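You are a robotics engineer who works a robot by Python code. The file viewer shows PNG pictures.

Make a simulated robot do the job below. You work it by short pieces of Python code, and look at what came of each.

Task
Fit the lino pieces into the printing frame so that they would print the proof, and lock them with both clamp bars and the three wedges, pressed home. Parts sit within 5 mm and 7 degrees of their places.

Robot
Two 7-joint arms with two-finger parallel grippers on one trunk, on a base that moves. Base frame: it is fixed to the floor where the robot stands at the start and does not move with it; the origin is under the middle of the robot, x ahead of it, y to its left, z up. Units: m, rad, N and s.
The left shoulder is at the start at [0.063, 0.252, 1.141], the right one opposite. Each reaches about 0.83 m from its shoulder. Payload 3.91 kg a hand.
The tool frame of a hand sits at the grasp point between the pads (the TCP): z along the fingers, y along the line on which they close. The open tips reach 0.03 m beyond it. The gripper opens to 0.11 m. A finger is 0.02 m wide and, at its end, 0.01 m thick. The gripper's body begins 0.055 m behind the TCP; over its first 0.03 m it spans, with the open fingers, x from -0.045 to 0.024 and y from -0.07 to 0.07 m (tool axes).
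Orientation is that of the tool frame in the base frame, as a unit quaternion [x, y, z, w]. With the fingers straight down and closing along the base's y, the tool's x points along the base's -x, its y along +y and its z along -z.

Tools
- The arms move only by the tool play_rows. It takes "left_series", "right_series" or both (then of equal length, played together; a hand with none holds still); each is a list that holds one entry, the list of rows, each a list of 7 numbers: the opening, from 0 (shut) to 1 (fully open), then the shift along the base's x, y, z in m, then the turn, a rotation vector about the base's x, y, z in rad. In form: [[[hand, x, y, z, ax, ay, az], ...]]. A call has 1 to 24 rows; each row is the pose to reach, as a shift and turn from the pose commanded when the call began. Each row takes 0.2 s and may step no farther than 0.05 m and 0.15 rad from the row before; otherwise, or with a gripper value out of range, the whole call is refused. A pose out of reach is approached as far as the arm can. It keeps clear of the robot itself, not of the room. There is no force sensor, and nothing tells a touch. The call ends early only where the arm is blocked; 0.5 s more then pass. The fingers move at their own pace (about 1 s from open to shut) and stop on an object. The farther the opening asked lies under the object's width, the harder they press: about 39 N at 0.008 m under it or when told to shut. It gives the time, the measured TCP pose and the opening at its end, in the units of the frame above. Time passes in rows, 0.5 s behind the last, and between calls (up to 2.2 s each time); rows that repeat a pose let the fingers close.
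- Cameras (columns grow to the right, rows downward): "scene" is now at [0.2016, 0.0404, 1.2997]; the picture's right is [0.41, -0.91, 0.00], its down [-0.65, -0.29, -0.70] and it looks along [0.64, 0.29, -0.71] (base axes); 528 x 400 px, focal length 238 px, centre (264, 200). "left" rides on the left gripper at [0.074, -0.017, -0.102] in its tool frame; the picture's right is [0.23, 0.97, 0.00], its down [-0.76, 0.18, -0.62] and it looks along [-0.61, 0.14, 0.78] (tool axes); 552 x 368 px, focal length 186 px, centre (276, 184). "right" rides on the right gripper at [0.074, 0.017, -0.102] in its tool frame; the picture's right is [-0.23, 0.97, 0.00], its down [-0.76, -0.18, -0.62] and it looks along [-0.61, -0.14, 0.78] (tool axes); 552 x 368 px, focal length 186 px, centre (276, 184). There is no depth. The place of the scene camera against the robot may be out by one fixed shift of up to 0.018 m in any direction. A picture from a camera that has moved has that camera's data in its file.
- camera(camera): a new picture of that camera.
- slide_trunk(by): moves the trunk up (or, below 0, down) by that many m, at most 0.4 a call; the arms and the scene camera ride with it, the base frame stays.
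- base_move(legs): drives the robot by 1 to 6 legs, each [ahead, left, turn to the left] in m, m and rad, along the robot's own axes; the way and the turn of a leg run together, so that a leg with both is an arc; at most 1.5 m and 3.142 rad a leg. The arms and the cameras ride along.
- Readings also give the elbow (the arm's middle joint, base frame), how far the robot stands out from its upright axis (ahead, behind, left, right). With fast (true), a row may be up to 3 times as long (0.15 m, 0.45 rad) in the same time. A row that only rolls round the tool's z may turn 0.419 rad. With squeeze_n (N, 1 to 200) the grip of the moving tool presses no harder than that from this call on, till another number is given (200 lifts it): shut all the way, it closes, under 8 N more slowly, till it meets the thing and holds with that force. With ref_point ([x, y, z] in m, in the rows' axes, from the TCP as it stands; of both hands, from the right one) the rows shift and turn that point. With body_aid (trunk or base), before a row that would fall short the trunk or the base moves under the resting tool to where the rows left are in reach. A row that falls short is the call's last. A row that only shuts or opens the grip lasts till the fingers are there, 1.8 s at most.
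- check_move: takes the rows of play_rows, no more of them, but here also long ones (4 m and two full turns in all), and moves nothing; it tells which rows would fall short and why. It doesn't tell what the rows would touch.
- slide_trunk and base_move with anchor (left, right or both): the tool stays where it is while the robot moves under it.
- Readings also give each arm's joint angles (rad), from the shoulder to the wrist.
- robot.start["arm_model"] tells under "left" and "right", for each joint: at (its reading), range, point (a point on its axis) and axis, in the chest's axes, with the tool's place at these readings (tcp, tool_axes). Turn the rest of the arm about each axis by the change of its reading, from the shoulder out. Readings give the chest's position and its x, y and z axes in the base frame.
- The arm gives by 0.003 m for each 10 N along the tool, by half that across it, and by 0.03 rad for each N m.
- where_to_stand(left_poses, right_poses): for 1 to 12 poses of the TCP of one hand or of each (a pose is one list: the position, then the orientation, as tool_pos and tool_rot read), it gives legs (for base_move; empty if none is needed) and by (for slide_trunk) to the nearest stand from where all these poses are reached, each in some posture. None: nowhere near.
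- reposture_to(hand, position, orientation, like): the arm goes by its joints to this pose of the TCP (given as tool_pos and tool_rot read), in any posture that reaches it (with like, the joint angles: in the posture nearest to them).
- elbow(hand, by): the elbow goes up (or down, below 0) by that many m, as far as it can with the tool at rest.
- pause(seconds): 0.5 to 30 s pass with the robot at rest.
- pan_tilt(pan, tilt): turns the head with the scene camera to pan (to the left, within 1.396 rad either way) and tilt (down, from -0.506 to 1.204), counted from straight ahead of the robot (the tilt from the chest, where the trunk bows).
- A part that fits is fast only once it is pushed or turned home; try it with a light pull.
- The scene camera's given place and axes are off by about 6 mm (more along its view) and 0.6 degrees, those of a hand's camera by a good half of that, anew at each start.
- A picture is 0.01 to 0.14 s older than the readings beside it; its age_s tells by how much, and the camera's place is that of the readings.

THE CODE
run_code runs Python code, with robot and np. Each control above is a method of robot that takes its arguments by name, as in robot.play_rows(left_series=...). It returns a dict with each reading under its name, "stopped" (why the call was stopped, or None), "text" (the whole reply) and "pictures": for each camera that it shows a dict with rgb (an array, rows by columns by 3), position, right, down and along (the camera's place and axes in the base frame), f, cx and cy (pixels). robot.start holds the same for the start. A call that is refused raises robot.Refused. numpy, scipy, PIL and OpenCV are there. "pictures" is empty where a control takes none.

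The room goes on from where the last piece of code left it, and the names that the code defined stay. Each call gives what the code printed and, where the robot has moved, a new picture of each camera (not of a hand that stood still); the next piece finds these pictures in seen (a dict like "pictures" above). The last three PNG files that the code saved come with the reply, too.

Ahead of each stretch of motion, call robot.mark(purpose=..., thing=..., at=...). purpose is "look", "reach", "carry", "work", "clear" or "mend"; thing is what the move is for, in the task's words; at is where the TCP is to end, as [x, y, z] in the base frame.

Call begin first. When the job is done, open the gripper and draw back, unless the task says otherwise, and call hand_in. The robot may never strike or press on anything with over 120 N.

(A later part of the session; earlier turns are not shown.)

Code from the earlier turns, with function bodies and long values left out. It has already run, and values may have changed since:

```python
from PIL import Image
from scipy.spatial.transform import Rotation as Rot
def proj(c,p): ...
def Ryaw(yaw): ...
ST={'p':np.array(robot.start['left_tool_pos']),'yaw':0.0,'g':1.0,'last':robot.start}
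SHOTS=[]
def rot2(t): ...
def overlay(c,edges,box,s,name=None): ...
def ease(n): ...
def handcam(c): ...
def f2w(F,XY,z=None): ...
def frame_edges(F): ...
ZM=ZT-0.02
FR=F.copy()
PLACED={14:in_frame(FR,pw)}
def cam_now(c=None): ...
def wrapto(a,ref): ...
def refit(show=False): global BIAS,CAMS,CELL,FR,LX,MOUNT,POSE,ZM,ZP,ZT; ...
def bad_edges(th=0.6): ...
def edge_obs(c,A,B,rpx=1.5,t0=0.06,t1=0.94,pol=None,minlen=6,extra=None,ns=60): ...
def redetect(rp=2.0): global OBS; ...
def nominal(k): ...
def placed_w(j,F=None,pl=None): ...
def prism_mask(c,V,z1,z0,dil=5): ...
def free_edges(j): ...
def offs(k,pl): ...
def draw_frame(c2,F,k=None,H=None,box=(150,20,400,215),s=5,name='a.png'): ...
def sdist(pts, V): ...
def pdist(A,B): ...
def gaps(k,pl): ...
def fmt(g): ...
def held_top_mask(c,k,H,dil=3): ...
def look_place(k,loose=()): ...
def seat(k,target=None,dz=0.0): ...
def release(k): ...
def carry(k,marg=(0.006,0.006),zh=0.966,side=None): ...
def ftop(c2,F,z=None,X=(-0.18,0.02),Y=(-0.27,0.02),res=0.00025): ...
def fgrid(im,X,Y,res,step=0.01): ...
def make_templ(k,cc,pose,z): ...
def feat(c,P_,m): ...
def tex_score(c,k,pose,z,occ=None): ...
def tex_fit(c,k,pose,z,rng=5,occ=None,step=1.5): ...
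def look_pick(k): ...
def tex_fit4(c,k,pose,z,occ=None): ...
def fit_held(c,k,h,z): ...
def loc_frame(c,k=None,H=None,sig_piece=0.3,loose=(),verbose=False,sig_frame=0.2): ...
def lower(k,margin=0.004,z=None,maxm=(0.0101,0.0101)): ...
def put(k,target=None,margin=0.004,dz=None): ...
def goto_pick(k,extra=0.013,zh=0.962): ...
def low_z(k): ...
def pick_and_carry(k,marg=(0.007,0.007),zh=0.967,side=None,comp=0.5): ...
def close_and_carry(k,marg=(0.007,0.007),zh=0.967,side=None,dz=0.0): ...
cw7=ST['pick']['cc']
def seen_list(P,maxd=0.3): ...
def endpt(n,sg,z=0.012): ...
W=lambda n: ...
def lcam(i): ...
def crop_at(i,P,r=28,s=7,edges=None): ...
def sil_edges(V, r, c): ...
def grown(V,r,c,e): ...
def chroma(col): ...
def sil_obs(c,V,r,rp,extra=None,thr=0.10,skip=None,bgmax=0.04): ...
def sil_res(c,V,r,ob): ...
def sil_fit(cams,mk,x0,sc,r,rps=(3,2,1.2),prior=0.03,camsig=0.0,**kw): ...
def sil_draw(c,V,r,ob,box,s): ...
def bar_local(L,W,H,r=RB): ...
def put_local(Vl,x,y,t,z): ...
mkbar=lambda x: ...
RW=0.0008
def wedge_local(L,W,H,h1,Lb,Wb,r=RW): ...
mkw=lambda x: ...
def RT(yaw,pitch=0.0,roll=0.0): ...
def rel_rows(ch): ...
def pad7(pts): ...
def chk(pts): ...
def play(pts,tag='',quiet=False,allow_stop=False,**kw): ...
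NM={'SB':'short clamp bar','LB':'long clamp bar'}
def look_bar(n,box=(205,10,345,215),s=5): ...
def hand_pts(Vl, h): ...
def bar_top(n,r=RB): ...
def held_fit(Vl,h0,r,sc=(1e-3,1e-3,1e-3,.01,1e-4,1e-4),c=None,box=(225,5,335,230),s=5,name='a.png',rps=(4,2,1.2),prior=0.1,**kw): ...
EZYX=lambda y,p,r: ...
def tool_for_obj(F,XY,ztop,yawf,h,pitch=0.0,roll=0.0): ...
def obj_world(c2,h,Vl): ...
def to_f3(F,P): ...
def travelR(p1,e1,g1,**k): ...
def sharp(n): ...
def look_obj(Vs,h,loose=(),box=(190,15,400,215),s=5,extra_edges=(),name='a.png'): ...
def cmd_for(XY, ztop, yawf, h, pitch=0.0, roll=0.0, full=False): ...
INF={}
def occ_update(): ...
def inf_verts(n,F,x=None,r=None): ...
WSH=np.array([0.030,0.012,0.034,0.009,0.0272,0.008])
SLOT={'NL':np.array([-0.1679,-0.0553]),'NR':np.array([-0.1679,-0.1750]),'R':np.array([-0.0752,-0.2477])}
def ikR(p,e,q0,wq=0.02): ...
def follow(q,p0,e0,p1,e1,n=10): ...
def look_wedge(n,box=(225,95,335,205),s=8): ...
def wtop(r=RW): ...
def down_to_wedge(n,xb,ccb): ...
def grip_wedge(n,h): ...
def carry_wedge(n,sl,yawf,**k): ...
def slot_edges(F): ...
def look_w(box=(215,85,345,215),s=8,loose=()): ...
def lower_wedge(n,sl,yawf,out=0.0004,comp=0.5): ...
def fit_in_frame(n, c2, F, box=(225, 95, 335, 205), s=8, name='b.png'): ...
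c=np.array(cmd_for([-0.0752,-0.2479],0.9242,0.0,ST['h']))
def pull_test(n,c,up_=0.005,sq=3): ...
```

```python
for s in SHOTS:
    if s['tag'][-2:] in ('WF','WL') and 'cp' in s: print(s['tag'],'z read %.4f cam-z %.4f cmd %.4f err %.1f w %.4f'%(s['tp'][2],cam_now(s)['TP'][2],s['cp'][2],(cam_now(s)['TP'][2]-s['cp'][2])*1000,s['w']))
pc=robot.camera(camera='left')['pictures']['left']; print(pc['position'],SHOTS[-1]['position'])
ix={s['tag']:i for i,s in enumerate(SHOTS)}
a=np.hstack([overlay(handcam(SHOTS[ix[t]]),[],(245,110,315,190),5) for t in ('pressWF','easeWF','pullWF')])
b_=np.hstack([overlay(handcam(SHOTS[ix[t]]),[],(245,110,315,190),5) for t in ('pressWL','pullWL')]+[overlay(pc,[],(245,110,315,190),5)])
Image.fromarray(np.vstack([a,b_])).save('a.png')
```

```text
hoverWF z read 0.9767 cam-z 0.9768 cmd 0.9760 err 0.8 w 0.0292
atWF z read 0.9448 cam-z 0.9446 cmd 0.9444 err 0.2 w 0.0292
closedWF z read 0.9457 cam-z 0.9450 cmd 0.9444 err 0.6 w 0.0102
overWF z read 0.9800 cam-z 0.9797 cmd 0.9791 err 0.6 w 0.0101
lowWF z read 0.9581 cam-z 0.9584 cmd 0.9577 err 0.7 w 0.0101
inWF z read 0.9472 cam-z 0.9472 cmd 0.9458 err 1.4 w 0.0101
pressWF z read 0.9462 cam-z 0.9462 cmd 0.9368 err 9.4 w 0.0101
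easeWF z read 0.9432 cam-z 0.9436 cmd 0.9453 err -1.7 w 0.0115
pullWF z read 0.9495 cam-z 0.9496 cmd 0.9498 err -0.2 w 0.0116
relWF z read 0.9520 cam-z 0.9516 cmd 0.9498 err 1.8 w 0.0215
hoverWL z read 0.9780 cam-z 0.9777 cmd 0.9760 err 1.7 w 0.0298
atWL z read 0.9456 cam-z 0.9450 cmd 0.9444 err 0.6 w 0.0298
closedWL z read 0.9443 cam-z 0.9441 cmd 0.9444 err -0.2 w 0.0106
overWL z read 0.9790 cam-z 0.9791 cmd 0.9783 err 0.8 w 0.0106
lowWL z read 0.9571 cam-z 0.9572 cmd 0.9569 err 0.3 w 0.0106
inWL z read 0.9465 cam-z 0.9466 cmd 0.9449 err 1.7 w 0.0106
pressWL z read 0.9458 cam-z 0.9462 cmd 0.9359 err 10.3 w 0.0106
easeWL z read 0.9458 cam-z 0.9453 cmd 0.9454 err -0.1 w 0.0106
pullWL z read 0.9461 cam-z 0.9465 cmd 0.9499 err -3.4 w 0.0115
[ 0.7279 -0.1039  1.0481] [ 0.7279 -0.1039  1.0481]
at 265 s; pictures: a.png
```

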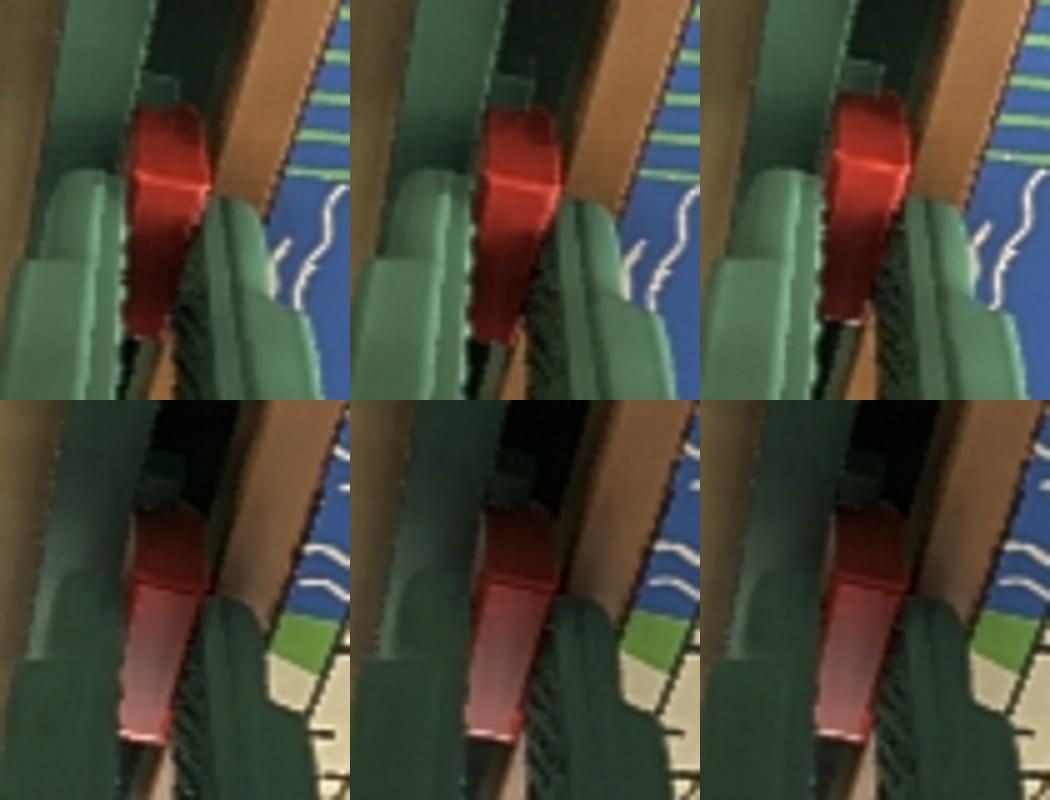

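```python
WSH[1]=0.0117
def flat_R(psi): return Rot.from_euler('z',psi)*Rot.from_euler('y',-np.pi/2)*Rot.from_euler('z',np.pi/2)
# wedge axes: x width, y thickness, z foot to head; lying, its head points to the camera side (-x) of a hand at yaw psi
def mkflat(x,r=RW): return flat_R(x[2]).apply(wedge_local(*WSH,r=r)-[0,0,0.017])+[x[0],x[1],ZM+WSH[1]/2+x[3]]
ix={s['tag']:i for i,s in enumerate(SHOTS)}
cams=[cw7]+[cam_now(SHOTS[ix[t]]) for t in ('at7','hoverSB','atSB','hoverWF','atWF')]
x,sd,obs,cs,rms=sil_fit(cams,mkflat,[0.7655,0.3725,np.radians(-75),0],[1e-3,1e-3,.02,1e-4],RW,camsig=0.6,rps=(4,2.5,1.2))
print(np.round(x,4),np.degrees(x[2]),np.round(sd*1000,2),rms); WMF=x.copy(); row=[]
for j in (0,2,4):
    u,v=np.rint(proj(cs[j],np.array([[x[0],x[1],ZM+0.006]]))[0]).astype(int); row.append(sil_draw(cs[j],mkflat(x),RW,obs[j],(u-32,v-32,u+32,v+32),6))
Image.fromarray(np.hstack(row)).save('a.png')
```

```text
[ 7.6530e-01  3.7320e-01 -1.2826e+00 -6.0000e-04] -73.4860418906168 [0.44 0.62 4.07 0.41] 0.280633948740802
at 265 s; pictures: a.png
```

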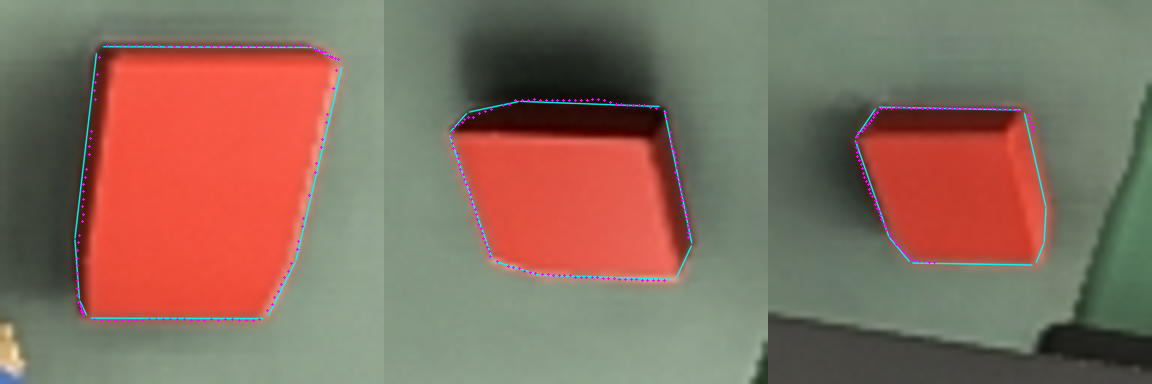

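```python
def travelS(p1,e1,g1,zt=1.015,rise=0.032,v=0.038,side=None,w_=0.14):
    p0=ST['p'].copy(); e0=np.array([ST['yaw'],ST['pitch'],ST['roll']]); e1=np.array(e1,float); g0=ST['g']; p1=np.array(p1,float)
    ang=sum((RT(*(e0+(e1-e0)*(i+1)/20))*RT(*(e0+(e1-e0)*i/20)).inv()).magnitude() for i in range(20))
    rows=[[g0,p0[0],p0[1],p0[2]+rise*0.35,*e0],[g0,p0[0],p0[1],p0[2]+rise,*e0]]
    need=max(np.linalg.norm(p1[:2]-p0[:2])/v,ang/w_,2.0)
    m=max(0,int(np.ceil(need-2.7))); w=np.array([0.3,0.7]+[1]*m+[0.85,0.55,0.25,0.05]); s=np.cumsum(w)/w.sum(); n=len(s)
    z0=p0[2]+rise; dn={n-4:0.08,n-3:0.35,n-2:0.75,n-1:1.0}
    for i,si in enumerate(s):
        a=min(1,(i+1)/3.0); zz=z0+(zt-z0)*(1-(1-a)**2); zz=zz+(p1[2]-zz)*dn.get(i,0); xy=p0[:2]+(p1[:2]-p0[:2])*si
        if side is not None: xy=xy+np.array(side)*np.sin(np.pi*si)
        rows.append([g0+(g1-g0)*min(1,si*1.5),*xy,zz,*(e0+(e1-e0)*si)])
    return rows
def pickWM(x):
    return np.r_[x[:2]+rot2(x[2])@[-0.017+0.0126-0.0212,0],ZM+0.0086+0.0212+0.002],np.array([x[2],-np.pi/4,0])
pW,eW=pickWM(WMF); print(pW,eW)
g0=ST['g']; ST['g']=0.022/0.11
rowsWM=travelS(pW+[0,0,0.030],eW,0.048/0.11); ST['g']=g0
print(len(rowsWM),chk(rowsWM+[[0.4,*pW,*eW]]))
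e2=np.array([FR[2]-np.pi,np.pi/4,0]); p2=np.r_[f2w(FR,SLOT['NR']),0.9116]-RT(*e2).apply([0,0,0.03])
long=[rowsWM[3],rowsWM[9],rowsWM[-1],[0.4,*pW,*eW]]+[[0,*(pW+(p2-pW)*s+[0,0,0.07*np.sin(np.pi*s)]),*(eW+(e2-eW)*s)] for s in np.linspace(0,1,9)[1:]]
print(chk(long))
```

```text
[0.75799095 0.39771849 0.92067624] [-1.28257339 -0.78539816  0.        ]
18 every row is in reach
left hand would fall short: row 12 (row 12: the arm would meet the robot's body; short by 0.01 m and 0.977 rad; another posture of the arm reaches the last pose; with body_aid the robot looks for a place from which the rows are in reach)
at 265 s; pictures: scene
```

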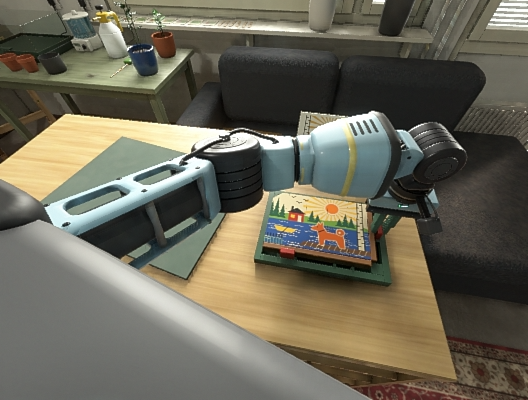

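```python
def rel_rows(ch):
    R0=RT(ST['yaw'],ST['pitch'],ST['roll']); out=[]; prev=np.zeros(3)
    for a in ch:
        v=(RT(*a[4:7])*R0.inv()).as_rotvec(); m=np.linalg.norm(v)
        if m>1e-6:
            v2=v*(1-2*np.pi/m)
            if np.linalg.norm(v2-prev)<np.linalg.norm(v-prev): v=v2
        prev=v; out.append([float(np.clip(a[0],0,1)),*map(float,a[1:4]-ST['p']),*map(float,v)])
    return out
print(np.round(rel_rows(pad7(long)),2)); print(chk(long))
```

```text
[[ 0.23 -0.    0.04  0.06  0.01 -0.06 -0.12]
 [ 0.4  -0.02  0.26  0.07 -0.07 -0.44 -0.84]
 [ 0.44 -0.04  0.46  0.   -0.42 -0.75 -1.46]
 [ 0.4  -0.04  0.46 -0.03 -0.42 -0.75 -1.46]
 [ 0.   -0.05  0.41 -0.   -0.38 -0.55 -1.69]
 [ 0.   -0.06  0.36  0.02 -0.3  -0.35 -1.92]
 [ 0.   -0.07  0.31  0.04 -0.17 -0.16 -2.14]
 [ 0.   -0.08  0.25  0.05  0.    0.   -2.34]
 [ 0.   -0.09  0.2   0.04  0.22  0.14 -2.53]
 [ 0.   -0.11  0.15  0.03  0.49  0.24 -2.7 ]
 [ 0.   -0.12  0.09  0.01  0.81  0.31 -2.82]
 [ 0.   -0.13  0.04 -0.02  1.16  0.31 -2.9 ]]
every row is in reach
at 265 s; pictures: scene
```

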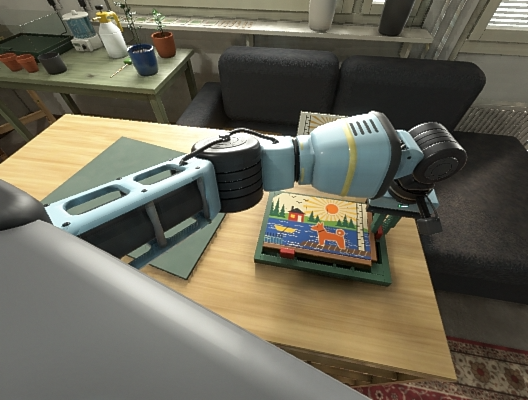

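```python
robot.mark(purpose="clear",thing=NM['WL'],at=(ST['p']+[0,0,0.03]).tolist())
play([[0.022/0.11,*ST['p'],ST['yaw'],ST['pitch'],ST['roll']]],'relWL',squeeze_n=35)
INF['WL']=np.array([-0.0753,-0.2482,0,0]); occ_update()
c2,F,PL,seenj=loc_frame(SHOTS[-1]); PLACED.update(PL); fit_in_frame('WL',c2,F)
rowsWM=travelS(pW+[0,0,0.030],eW,0.048/0.11,w_=0.125); rr=np.array(rel_rows(pad7(rowsWM)))
print(len(rr),np.linalg.norm(np.diff(rr[:,4:],axis=0),axis=1).max(),np.linalg.norm(np.diff(rr[:,1:4],axis=0),axis=1).max())
robot.mark(purpose="reach",thing=NM['WM'],at=pW.tolist())
play(rowsWM,'hoverWM'); print(ST['r']['left_joint angles'])
def look_flat(box=(215,95,345,215),s=8):
    cc=cam_now(); x,sd,obs,cs,rms=sil_fit([cc],mkflat,WMF,[1e-3,1e-3,.005,2e-4],RW,rps=(5,2.5,1.2),prior=0.2)
    print('moved',np.round((x[:2]-WMF[:2])*1000,1),round(np.degrees(x[2]-WMF[2]),2),'dz %.1f'%(x[3]*1000),'sd',np.round(sd*1000,1),'rms %.2f'%rms)
    Image.fromarray(sil_draw(cc,mkflat(x),RW,obs[0],box,s)).save('a.png'); return x,cc
xb,ccb=look_flat()
```

```text
relWL pos [ 0.7954 -0.0669  0.9499] err mm [0.8 0.3 0. ] rot err mrad [-2.5  1.6 -0.1] w 0.0222
loc: corr [ 0.7 -0.1 -1.2  1.5  0.7 -0.8] frame [-0.03  0.    0.01] oR oB iR iB  rms 0.38 | edges 5 rms 0.24 | tex [14, 2, 4, 6, 1, 11, 13, 10, 5, 3, 8, 9, 7, 15] rms 0.04
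WL [ -75.3 -247.8] yaw 0.1 dz 0.4 sd [0.4 0.1 4.4 0.7] rms 0.23
20 0.11892391452038958 0.03193485561057923
hoverWM pos [0.7573 0.3981 0.9497] err mm [-0.7  0.4 -1. ] rot err mrad [-2.7  1.9  2.7] w 0.0479
[1.213, 1.257, -1.145, 1.491, 2.183, -1.075, -1.358]
moved [ 0.6 -1.7] -0.24 dz -0.7 sd [0.2 0.5 8.1 0.3] rms 0.22
at 271 s; pictures: scene, left, b.png, a.png
```

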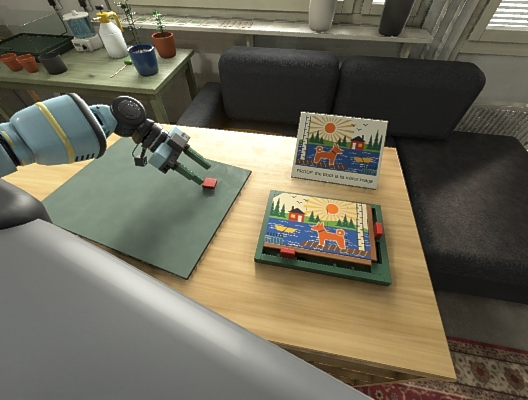

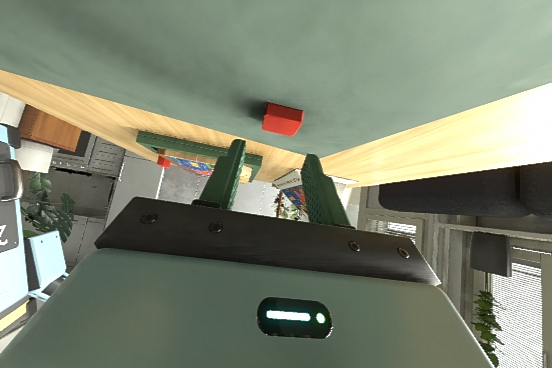

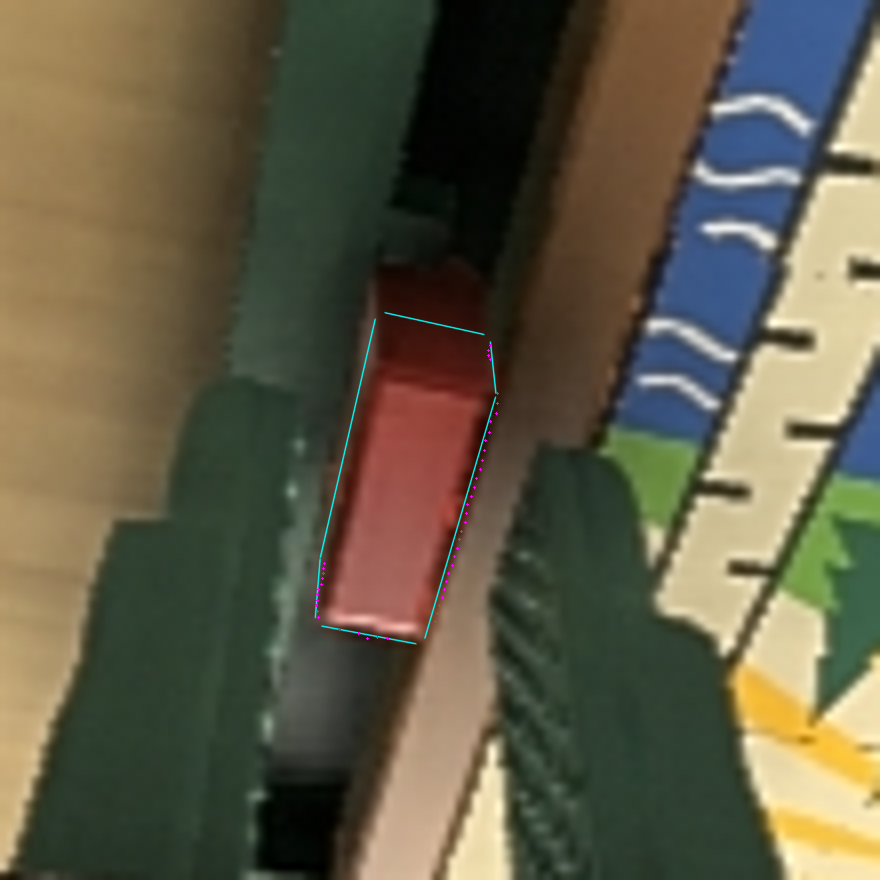

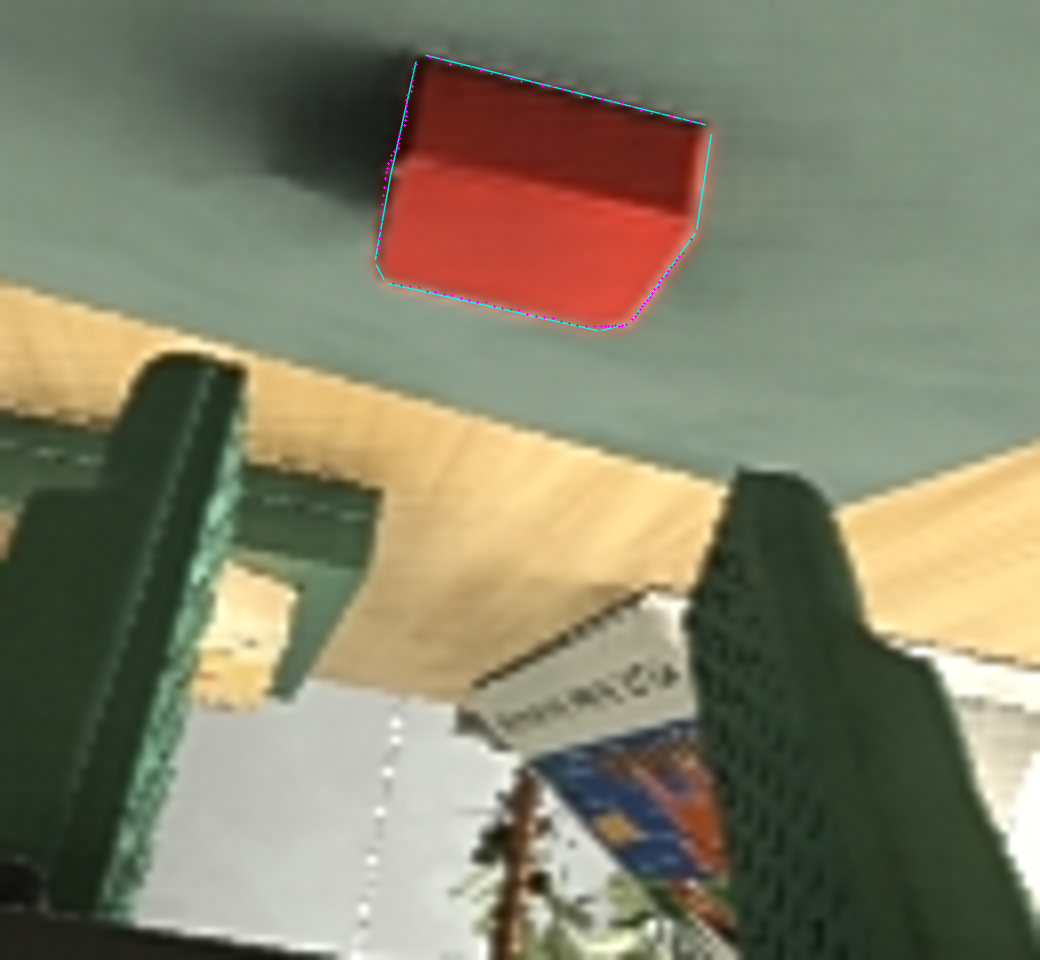

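```python
xm=WMF+0.7*(xb-WMF); pW,eW=pickWM(xm); pW[:2]+=0.5*(ST['p'][:2]-ccb['TP'][:2]); go=ST['g']
play([[go,pW[0],pW[1],pW[2]+dz,*eW] for dz in (0.018,0.007,0.002,0)],'atWM')
WMF=xm; xb,ccb=look_flat()
print('wedge centre from the TCP (along, across, up) mm',np.round(np.r_[rot2(-ST['yaw'])@(xb[:2]-ccb['TP'][:2]),ZM+WSH[1]/2+xb[3]-ccb['TP'][2]]*1000,1))
```

```text
atWM pos [0.7587 0.3983 0.9189] err mm [ 0.1  1.7 -1.8] rot err mrad [-2.7  1.9  5.6] w 0.0479
moved [-0.1 -1.1] 0.28 dz -1.5 sd [0.3 0.7 8.8 0.3] rms 0.24
wedge centre from the TCP (along, across, up) mm [ 28.   -0.4 -26. ]
at 272 s; pictures: scene, left, a.png
```

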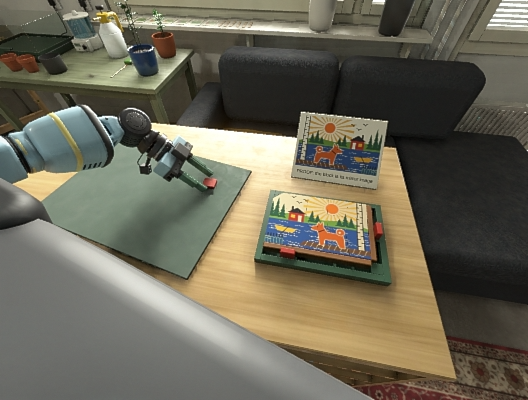

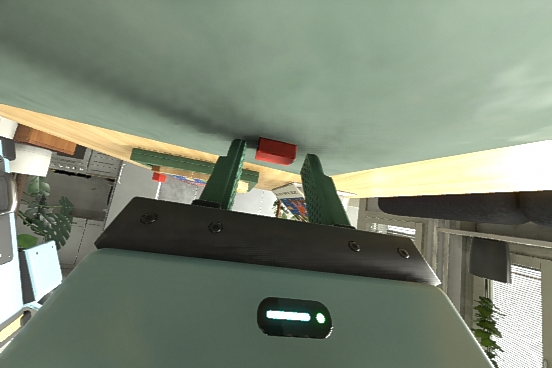

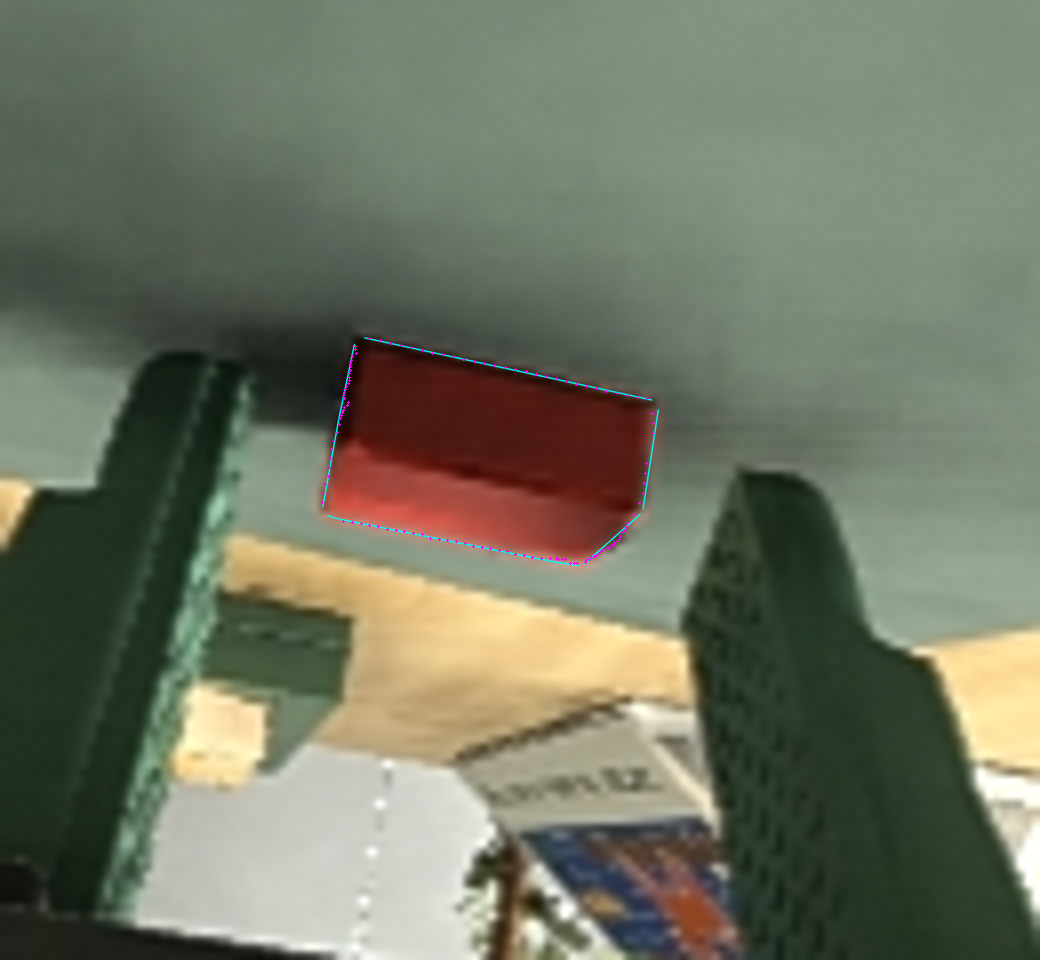

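```python
p=ST['p']+np.r_[rot2(ST['yaw'])@[0.0022,-0.0003],-0.0010]; e=[ST['yaw'],ST['pitch'],0]
play([[0.040/0.11,*p,*e],[0,*p,*e]],'closedWM',squeeze_n=35)
cc=cam_now(); Rt=cc['TR']*Ryaw(0).inv(); Ro=flat_R(ST['yaw'])
top_w=np.r_[xb[:2],ZM+WSH[1]/2+xb[3]]+Ro.apply([0,0,0.017])
h0=np.r_[Rt.inv().apply(top_w-cc['TP']),(Rt.inv()*Ro).as_euler('ZYX')]; print(np.round(h0[:3]*1000,1),np.round(np.degrees(h0[3:]),1))
h0[1]=0; h0[3]=np.pi/2*np.sign(h0[3]); h0[4]=0
h=held_fit(wtop(),h0,RW,sc=(3e-4,3e-4,3e-4,5e-4,5e-4,1e-3),box=(225,105,335,215),s=8,prior=0.15)
```

```text
closedWM pos [0.7594 0.394  0.9194] err mm [ 0.4 -0.4 -0.3] rot err mrad [-1.   3.3 -2.5] w 0.0286
[-13.1  -0.8 -23.5] [ 90.   -0.3 -44.9]
in hand: xyz [-12.8   0.2 -23.7] ypr deg [ 90.01   0.   -44.87] sd [0.3 0.2 0.5 1.  1.  2.1] rms 0.19 depth 6.3
at 273 s; pictures: scene, left, a.png
```

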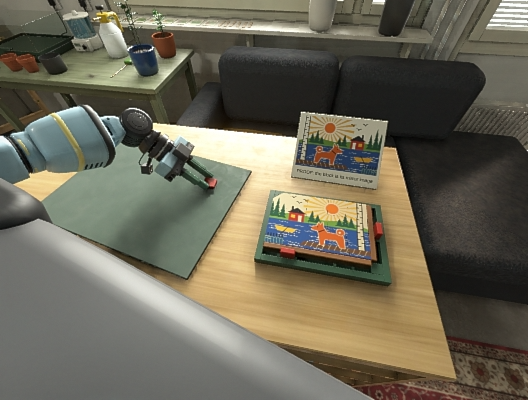

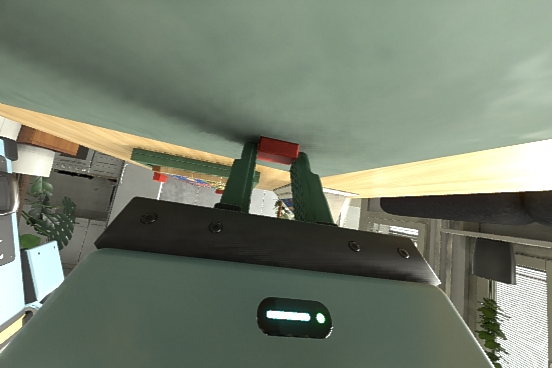

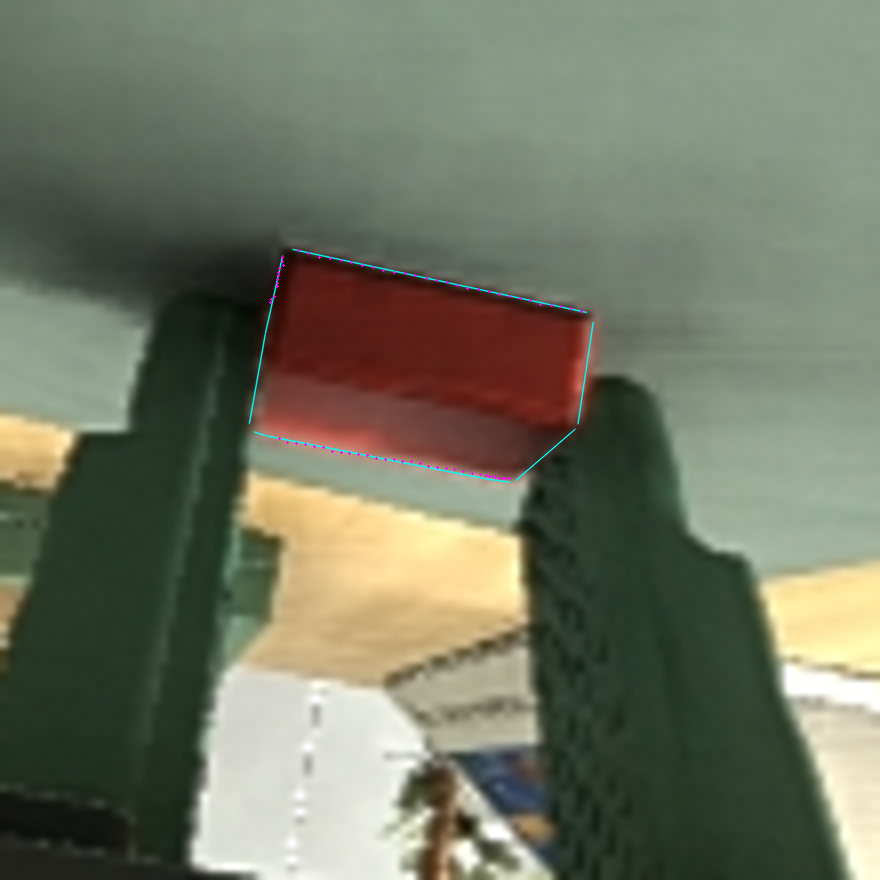

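```python
ST['h']=h.copy()
p1,e1=tool_for_obj(FR,SLOT['NR'],0.9570,-np.pi/2,ST['h']); e1[0]=wrapto(e1[0],ST['yaw']); print(p1,np.degrees(e1))
rowsC=travelS(p1,e1,0,w_=0.115); rr=np.array(rel_rows(pad7(rowsC)))
print(len(rr),np.linalg.norm(np.diff(rr[:,4:],axis=0),axis=1).max())
t=chk(rowsC[:24]); print(t); pe=tool_for_obj(FR,SLOT['NR'],0.9242,-np.pi/2,ST['h'])[0]
print(chk(rowsC[1::2]+[[0,*p1,*e1],[0,*(pe-[0,0,0.007]),*e1]]))
robot.mark(purpose="carry",thing=NM['WM'],at=pe.tolist())
play(rowsC,'overWM'); print(ST['r']['left_joint angles'])
```

```text
[ 0.66070348 -0.02628832  0.96471158] [-1.65090772e+02  4.48662788e+01 -2.40119444e-03]
25 0.11888333113439471
every row is in reach
every row is in reach
overWM pos [ 0.6605 -0.0265  0.9643] err mm [-0.2 -0.2 -0.4] rot err mrad [-1.7 -3.6 -2.9] w 0.0289
[1.963, -0.094, -2.014, 1.99, 0.935, -1.707, -0.707]
at 278 s; pictures: scene, left
```

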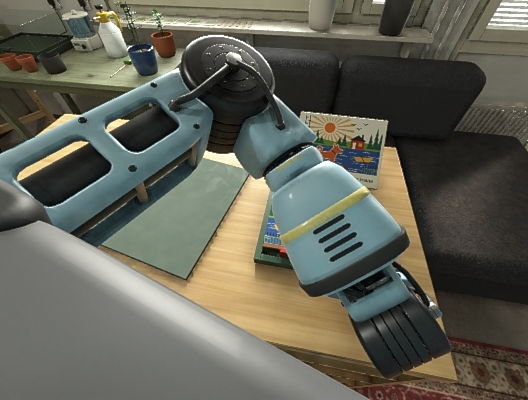

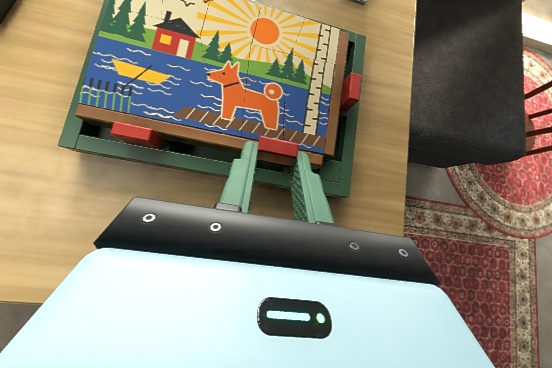

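```python
def look_w2(box=(225,100,335,200),s=9,loose=()):
    h2=held_fit(wtop(),ST['h'],RW,sc=(3e-4,3e-4,3e-4,5e-4,5e-4,1e-3),name=None,thr=0.2,bgmax=0.25,prior=0.15)
    c2,F,o,e=look_obj(wtop(0.0),ST['h'],box=box,s=s,loose=loose,name=None)
    W=obj_world(c2,ST['h'],wtop(0.0))
    ed=[(a,b) for n,(a,b,_) in frame_edges(F).items() if n[0] in 'oi']+[(W[a],W[b]) for a,b in sil_edges(W,0,c2)]+slot_edges(F)
    for n in ('SB','LB'):
        V=inf_verts(n,F,r=0.0)[4:]; ed+=[(V[i-1],V[i]) for i in range(4)]
    c3=dict(c2,rgb=(255*(c2['rgb']/255.0)**0.7).astype(np.uint8)); overlay(c3,ed,box,s,'a.png'); return h2
look_w2();
c2,F=ST['loc'][:2]; Image.fromarray(ftop(c2,F,X=(-0.195,0.02),Y=(-0.275,0.02),res=0.00025)).save('b.png')
```

```text
in hand: xyz [-12.8  -0.2 -22.9] ypr deg [ 90.    0.  -44.9] sd [0.4 0.2 0.7 1.  1.  2.2] rms 0.25 depth 7.1
loc: corr [ 0.2  0.7 -0.7  1.4  0.4 -0.4] frame [-0.01 -0.03  0.03] oR oB oL iR iB  rms 0.37 | edges 4 rms 0.18 | tex [2, 4, 6, 12, 1, 11, 13, 10, 5, 3, 8, 9, 7, 15] rms 0.04
held: top centre X -167.4 Y -175.1 z 0.9567 ypr [-9.016e+01 -2.000e-02  1.100e-01]
  foot corners (X,Y,above floor) [(-171.3, -161.5, 32.5), (-171.4, -188.7, 32.5), (-163.4, -188.8, 32.5), (-163.3, -161.6, 32.5)]
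  pieces [(1, 'dX -0.7 dY -0.4 rot 0.2'), (2, 'dX -0.3 dY -0.6 rot -1.5'), (3, 'dX -1.0 dY -0.4 rot -0.1'), (4, 'dX -0.4 dY -1.3 rot -0.9'), (5, 'dX -0.4 dY -1.0 rot -0.2'), (6, 'dX -0.0 dY -1.8 rot 0.2'), (7, 'dX -0.8 dY -0.5 rot 0.2'), (8, 'dX -1.3 dY -0.5 rot -0.0'), (9, 'dX -0.8 dY -0.4 rot -0.3'), (10, 'dX 0.1 dY -0.7 rot -0.3'), (11, 'dX -1.0 dY -0.1 rot 0.1'), (12, 'dX -0.1 dY -1.9 rot -0.1'), (13, 'dX -0.6 dY -0.3 rot -0.4'), (15, 'dX -0.6 dY -1.7 rot 0.1')]
at 278 s; pictures: a.png, b.png
```

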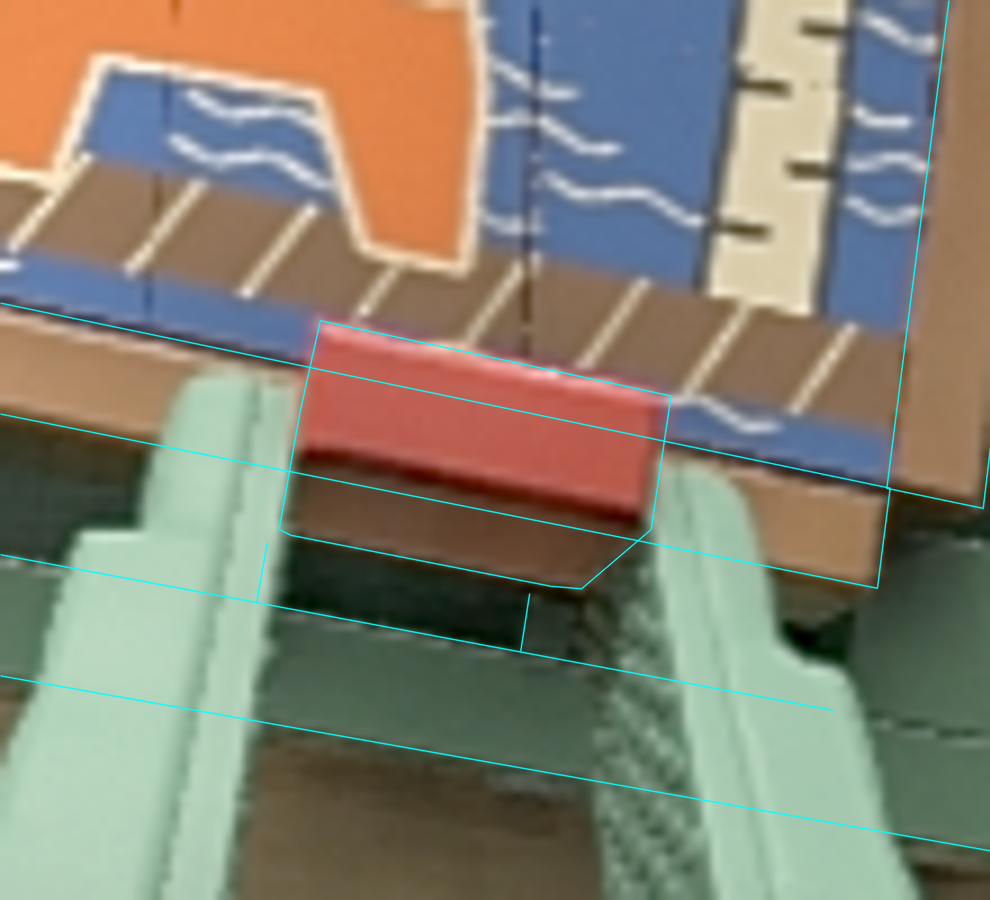

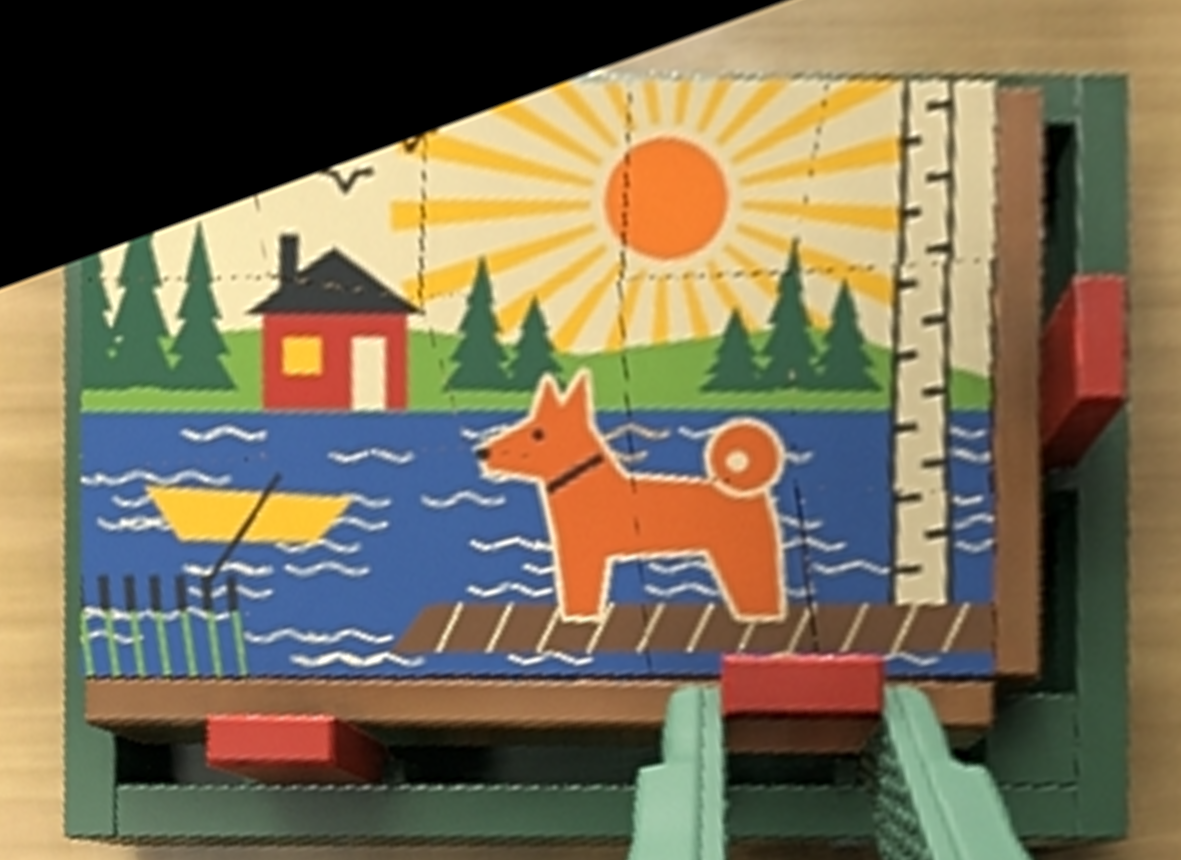

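```python
c=np.array(cmd_for([-0.1682,-0.1750],0.9364,-np.pi/2,ST['h'])); print(np.round(c,4))
play([[0,c[0],c[1],c[2]+dz,*c[3:]] for dz in (0.013,0.008,0.003,0)],'lowWM'); look_w2();
```

```text
[ 0.66   -0.0264  0.9445 -2.8789  0.7831 -0.    ]
lowWM pos [ 0.659  -0.0256  0.9445] err mm [-1.   0.8  0. ] rot err mrad [-0.1 -1.6 -4.5] w 0.0289
in hand: xyz [-16.2  -0.3 -23.5] ypr deg [ 90.    -0.   -50.88] sd [0.3 0.2 0.6 1.  1.  7.2] rms 0.76 depth 6.5
loc: corr [ 1.   0.2 -0.9  0.8  0.4 -0.5] frame [-0.04 -0.01 -0.  ] oR oB oL iR iB  rms 0.27 | edges 3 rms 0.13 | tex [4, 6, 12, 1, 11, 13, 10, 5, 3, 8, 9, 7, 15] rms 0.02
held: top centre X -168.3 Y -174.4 z 0.9374 ypr [-9.013e+01  8.000e-02  4.000e-02]
  foot corners (X,Y,above floor) [(-172.3, -160.7, 13.2), (-172.3, -187.9, 13.2), (-164.3, -187.9, 13.2), (-164.3, -160.7, 13.2)]
  pieces [(1, 'dX -0.6 dY -0.2 rot 0.0'), (3, 'dX -1.0 dY -0.2 rot -0.1'), (4, 'dX -0.4 dY -1.2 rot -0.9'), (5, 'dX -0.4 dY -1.0 rot -0.2'), (6, 'dX 0.1 dY -1.8 rot 0.2'), (7, 'dX -0.8 dY -0.5 rot 0.2'), (8, 'dX -1.3 dY -0.4 rot -0.0'), (9, 'dX -0.8 dY -0.3 rot -0.4'), (10, 'dX 0.1 dY -0.7 rot -0.3'), (11, 'dX -0.9 dY -0.0 rot 0.1'), (12, 'dX -0.2 dY -1.8 rot -0.1'), (13, 'dX -0.6 dY -0.2 rot -0.4'), (15, 'dX -0.7 dY -1.7 rot 0.2')]
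at 280 s; pictures: scene, left, a.png
```

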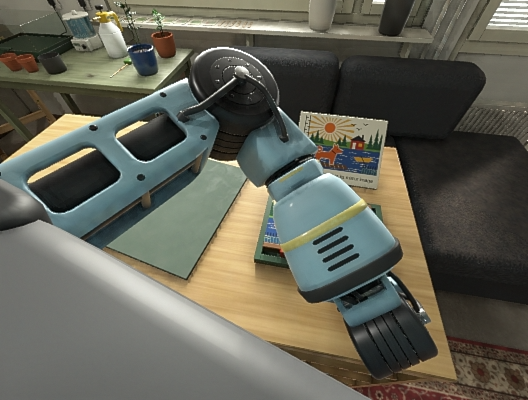

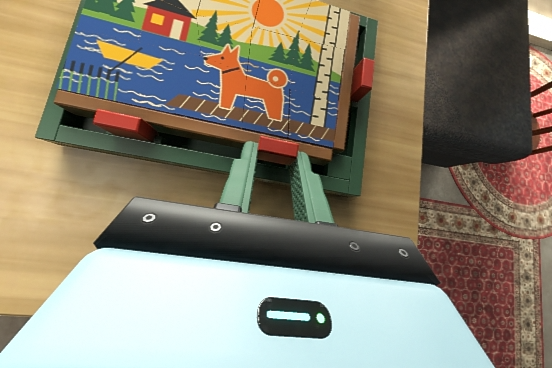

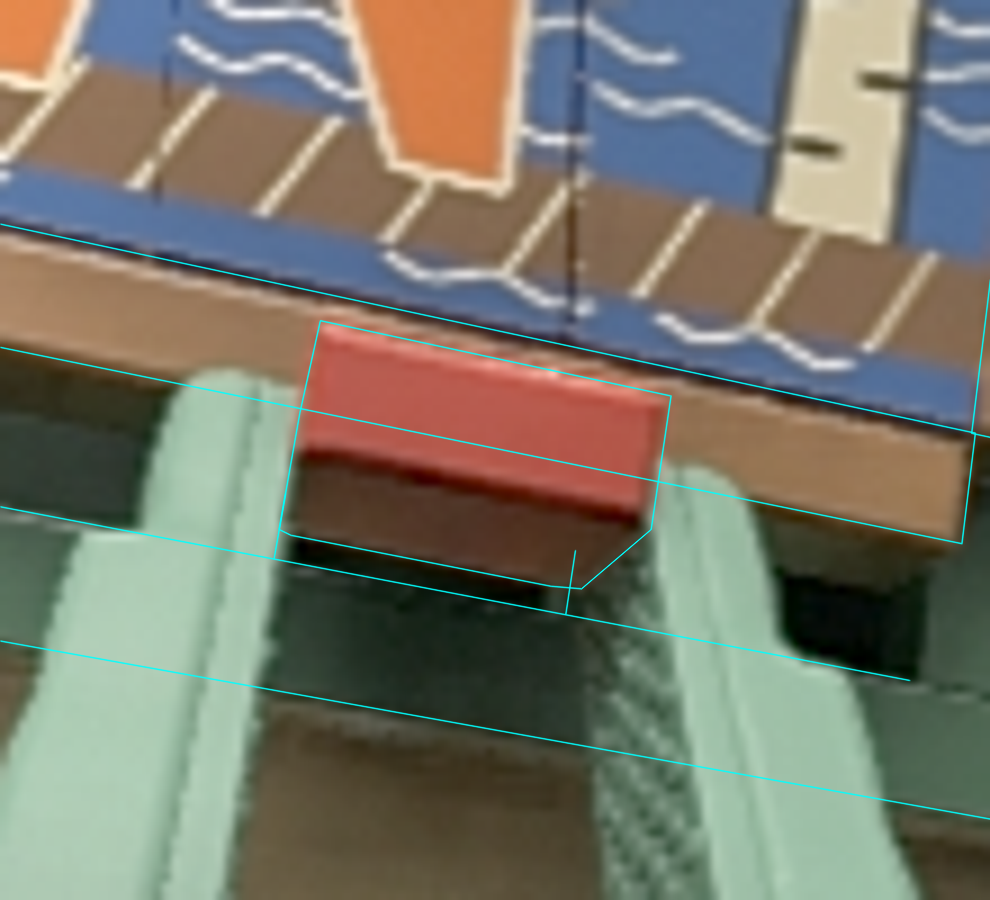

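```python
c=np.array(cmd_for([-0.1680,-0.1750],0.9242,-np.pi/2,ST['h']))
robot.mark(purpose="work",thing=NM['WM'],at=c[:3].tolist())
play([[0,c[0],c[1],c[2]+dz,*c[3:]] for dz in (0.009,0.005,0.002,0.0)],'inWM'); look_w2(loose=[7,9,15]);
```

```text
inWM pos [ 0.6604 -0.0264  0.9302] err mm [-0.1  0.6 -1.1] rot err mrad [ 0.6 -1.5  0.7] w 0.0289
in hand: xyz [-12.9  -0.2 -23.6] ypr deg [ 90.01   0.   -44.87] sd [0.6 0.2 0.6 1.  1.  2. ] rms 0.34 depth 6.4
loc: corr [ 0.3  0.2 -0.   1.3 -0.1 -1. ] frame [-0.02 -0.01  0.05] oR oB oL iR iB  rms 0.24 | edges 1 rms 0.34 | tex [6, 12, 11, 13, 10, 5, 3, 8, 9, 7, 15] rms 0.03
held: top centre X -167.8 Y -175.4 z 0.9235 ypr [-8.968e+01  9.000e-02  4.000e-02]
  foot corners (X,Y,above floor) [(-171.9, -161.7, -0.7), (-171.7, -188.9, -0.7), (-163.7, -188.9, -0.7), (-163.9, -161.7, -0.6)]
  pieces [(3, 'dX -1.0 dY -0.0 rot -0.1'), (5, 'dX -0.4 dY -1.0 rot -0.3'), (6, 'dX 0.1 dY -1.9 rot 0.2'), (7, 'dX -0.8 dY -0.5 rot 0.1'), (8, 'dX -1.2 dY -0.2 rot 0.1'), (9, 'dX -0.8 dY -0.2 rot -0.4'), (10, 'dX 0.2 dY -0.7 rot -0.2'), (11, 'dX -0.9 dY 0.1 rot 0.0'), (12, 'dX -0.2 dY -1.8 rot -0.1'), (13, 'dX -0.5 dY -0.2 rot -0.4'), (15, 'dX -0.7 dY -1.7 rot 0.1')]
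at 281 s; pictures: scene, left, a.png
```

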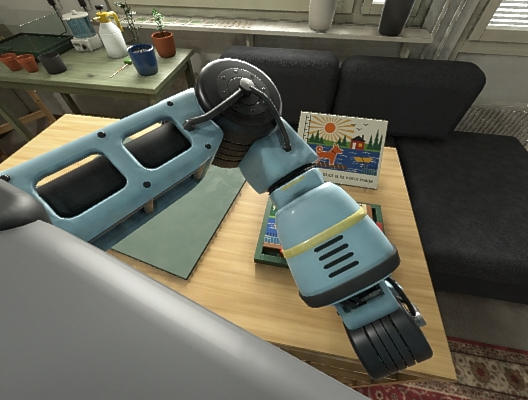

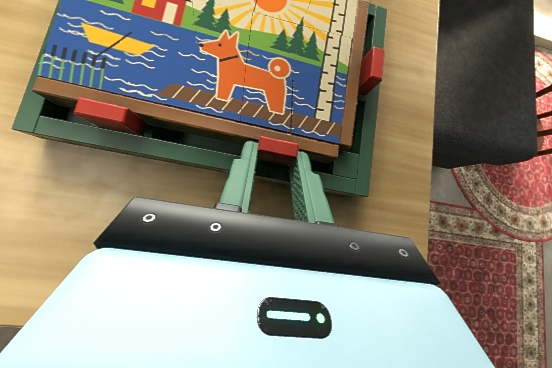

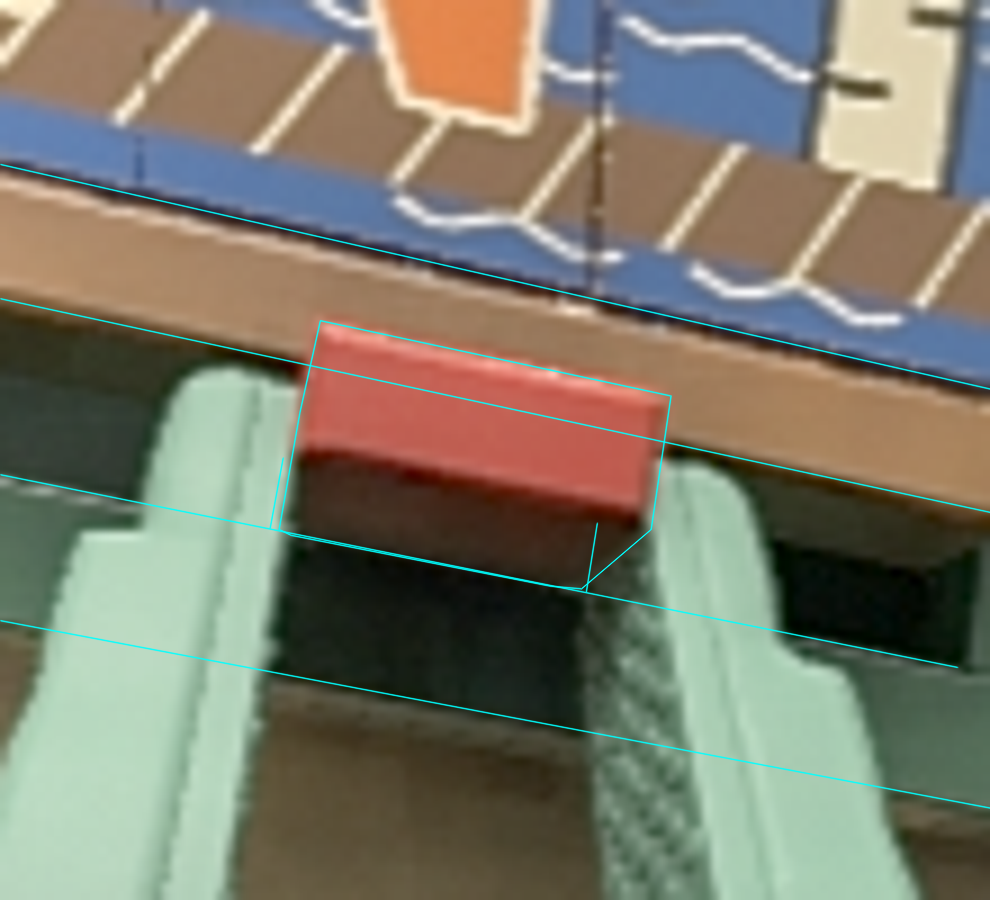

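```python
ux=np.r_[rot2(FR[2])@[1,0],0]; dv=np.array([0,0,-0.0075])+ux*0.0019
play([[0,*(c[:3]+dv*s_),*c[3:]] for s_ in (0.33,0.67,1.0)],'pressWM'); look_w2(loose=[7,9,15]);
```

```text
pressWM pos [ 0.6589 -0.0262  0.9297] err mm [-3.4  0.3  5.9] rot err mrad [  4.2 -14.5   1.6] w 0.0289
in hand: xyz [-12.9  -0.2 -23.6] ypr deg [ 90.01   0.   -44.87] sd [0.6 0.2 0.6 1.  1.  2. ] rms 0.36 depth 6.4
loc: corr [ 0.4  0.2  0.3  0.8  1.1 -1.1] frame [-0.02 -0.01  0.05] oR oB oL iR iB  rms 0.19 | edges 1 rms 0.27 | tex [6, 12, 1, 11, 13, 10, 5, 3, 8, 9, 7, 15] rms 0.03
held: top centre X -168.1 Y -175.2 z 0.9230 ypr [-89.65   0.09   0.74]
  foot corners (X,Y,above floor) [(-171.7, -161.6, -1.2), (-171.6, -188.8, -1.3), (-163.6, -188.7, -1.2), (-163.7, -161.5, -1.1)]
  pieces [(1, 'dX -0.5 dY -0.1 rot 0.0'), (3, 'dX -0.9 dY 0.0 rot -0.1'), (5, 'dX -0.4 dY -1.0 rot -0.3'), (6, 'dX 0.2 dY -1.8 rot 0.2'), (7, 'dX -0.8 dY -0.4 rot 0.1'), (8, 'dX -1.2 dY -0.2 rot 0.1'), (9, 'dX -0.8 dY -0.2 rot -0.4'), (10, 'dX 0.2 dY -0.7 rot -0.2'), (11, 'dX -0.9 dY 0.2 rot -0.0'), (12, 'dX -0.1 dY -1.9 rot -0.2'), (13, 'dX -0.5 dY -0.1 rot -0.4'), (15, 'dX -0.7 dY -1.7 rot 0.2')]
at 281 s; pictures: scene, a.png
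```

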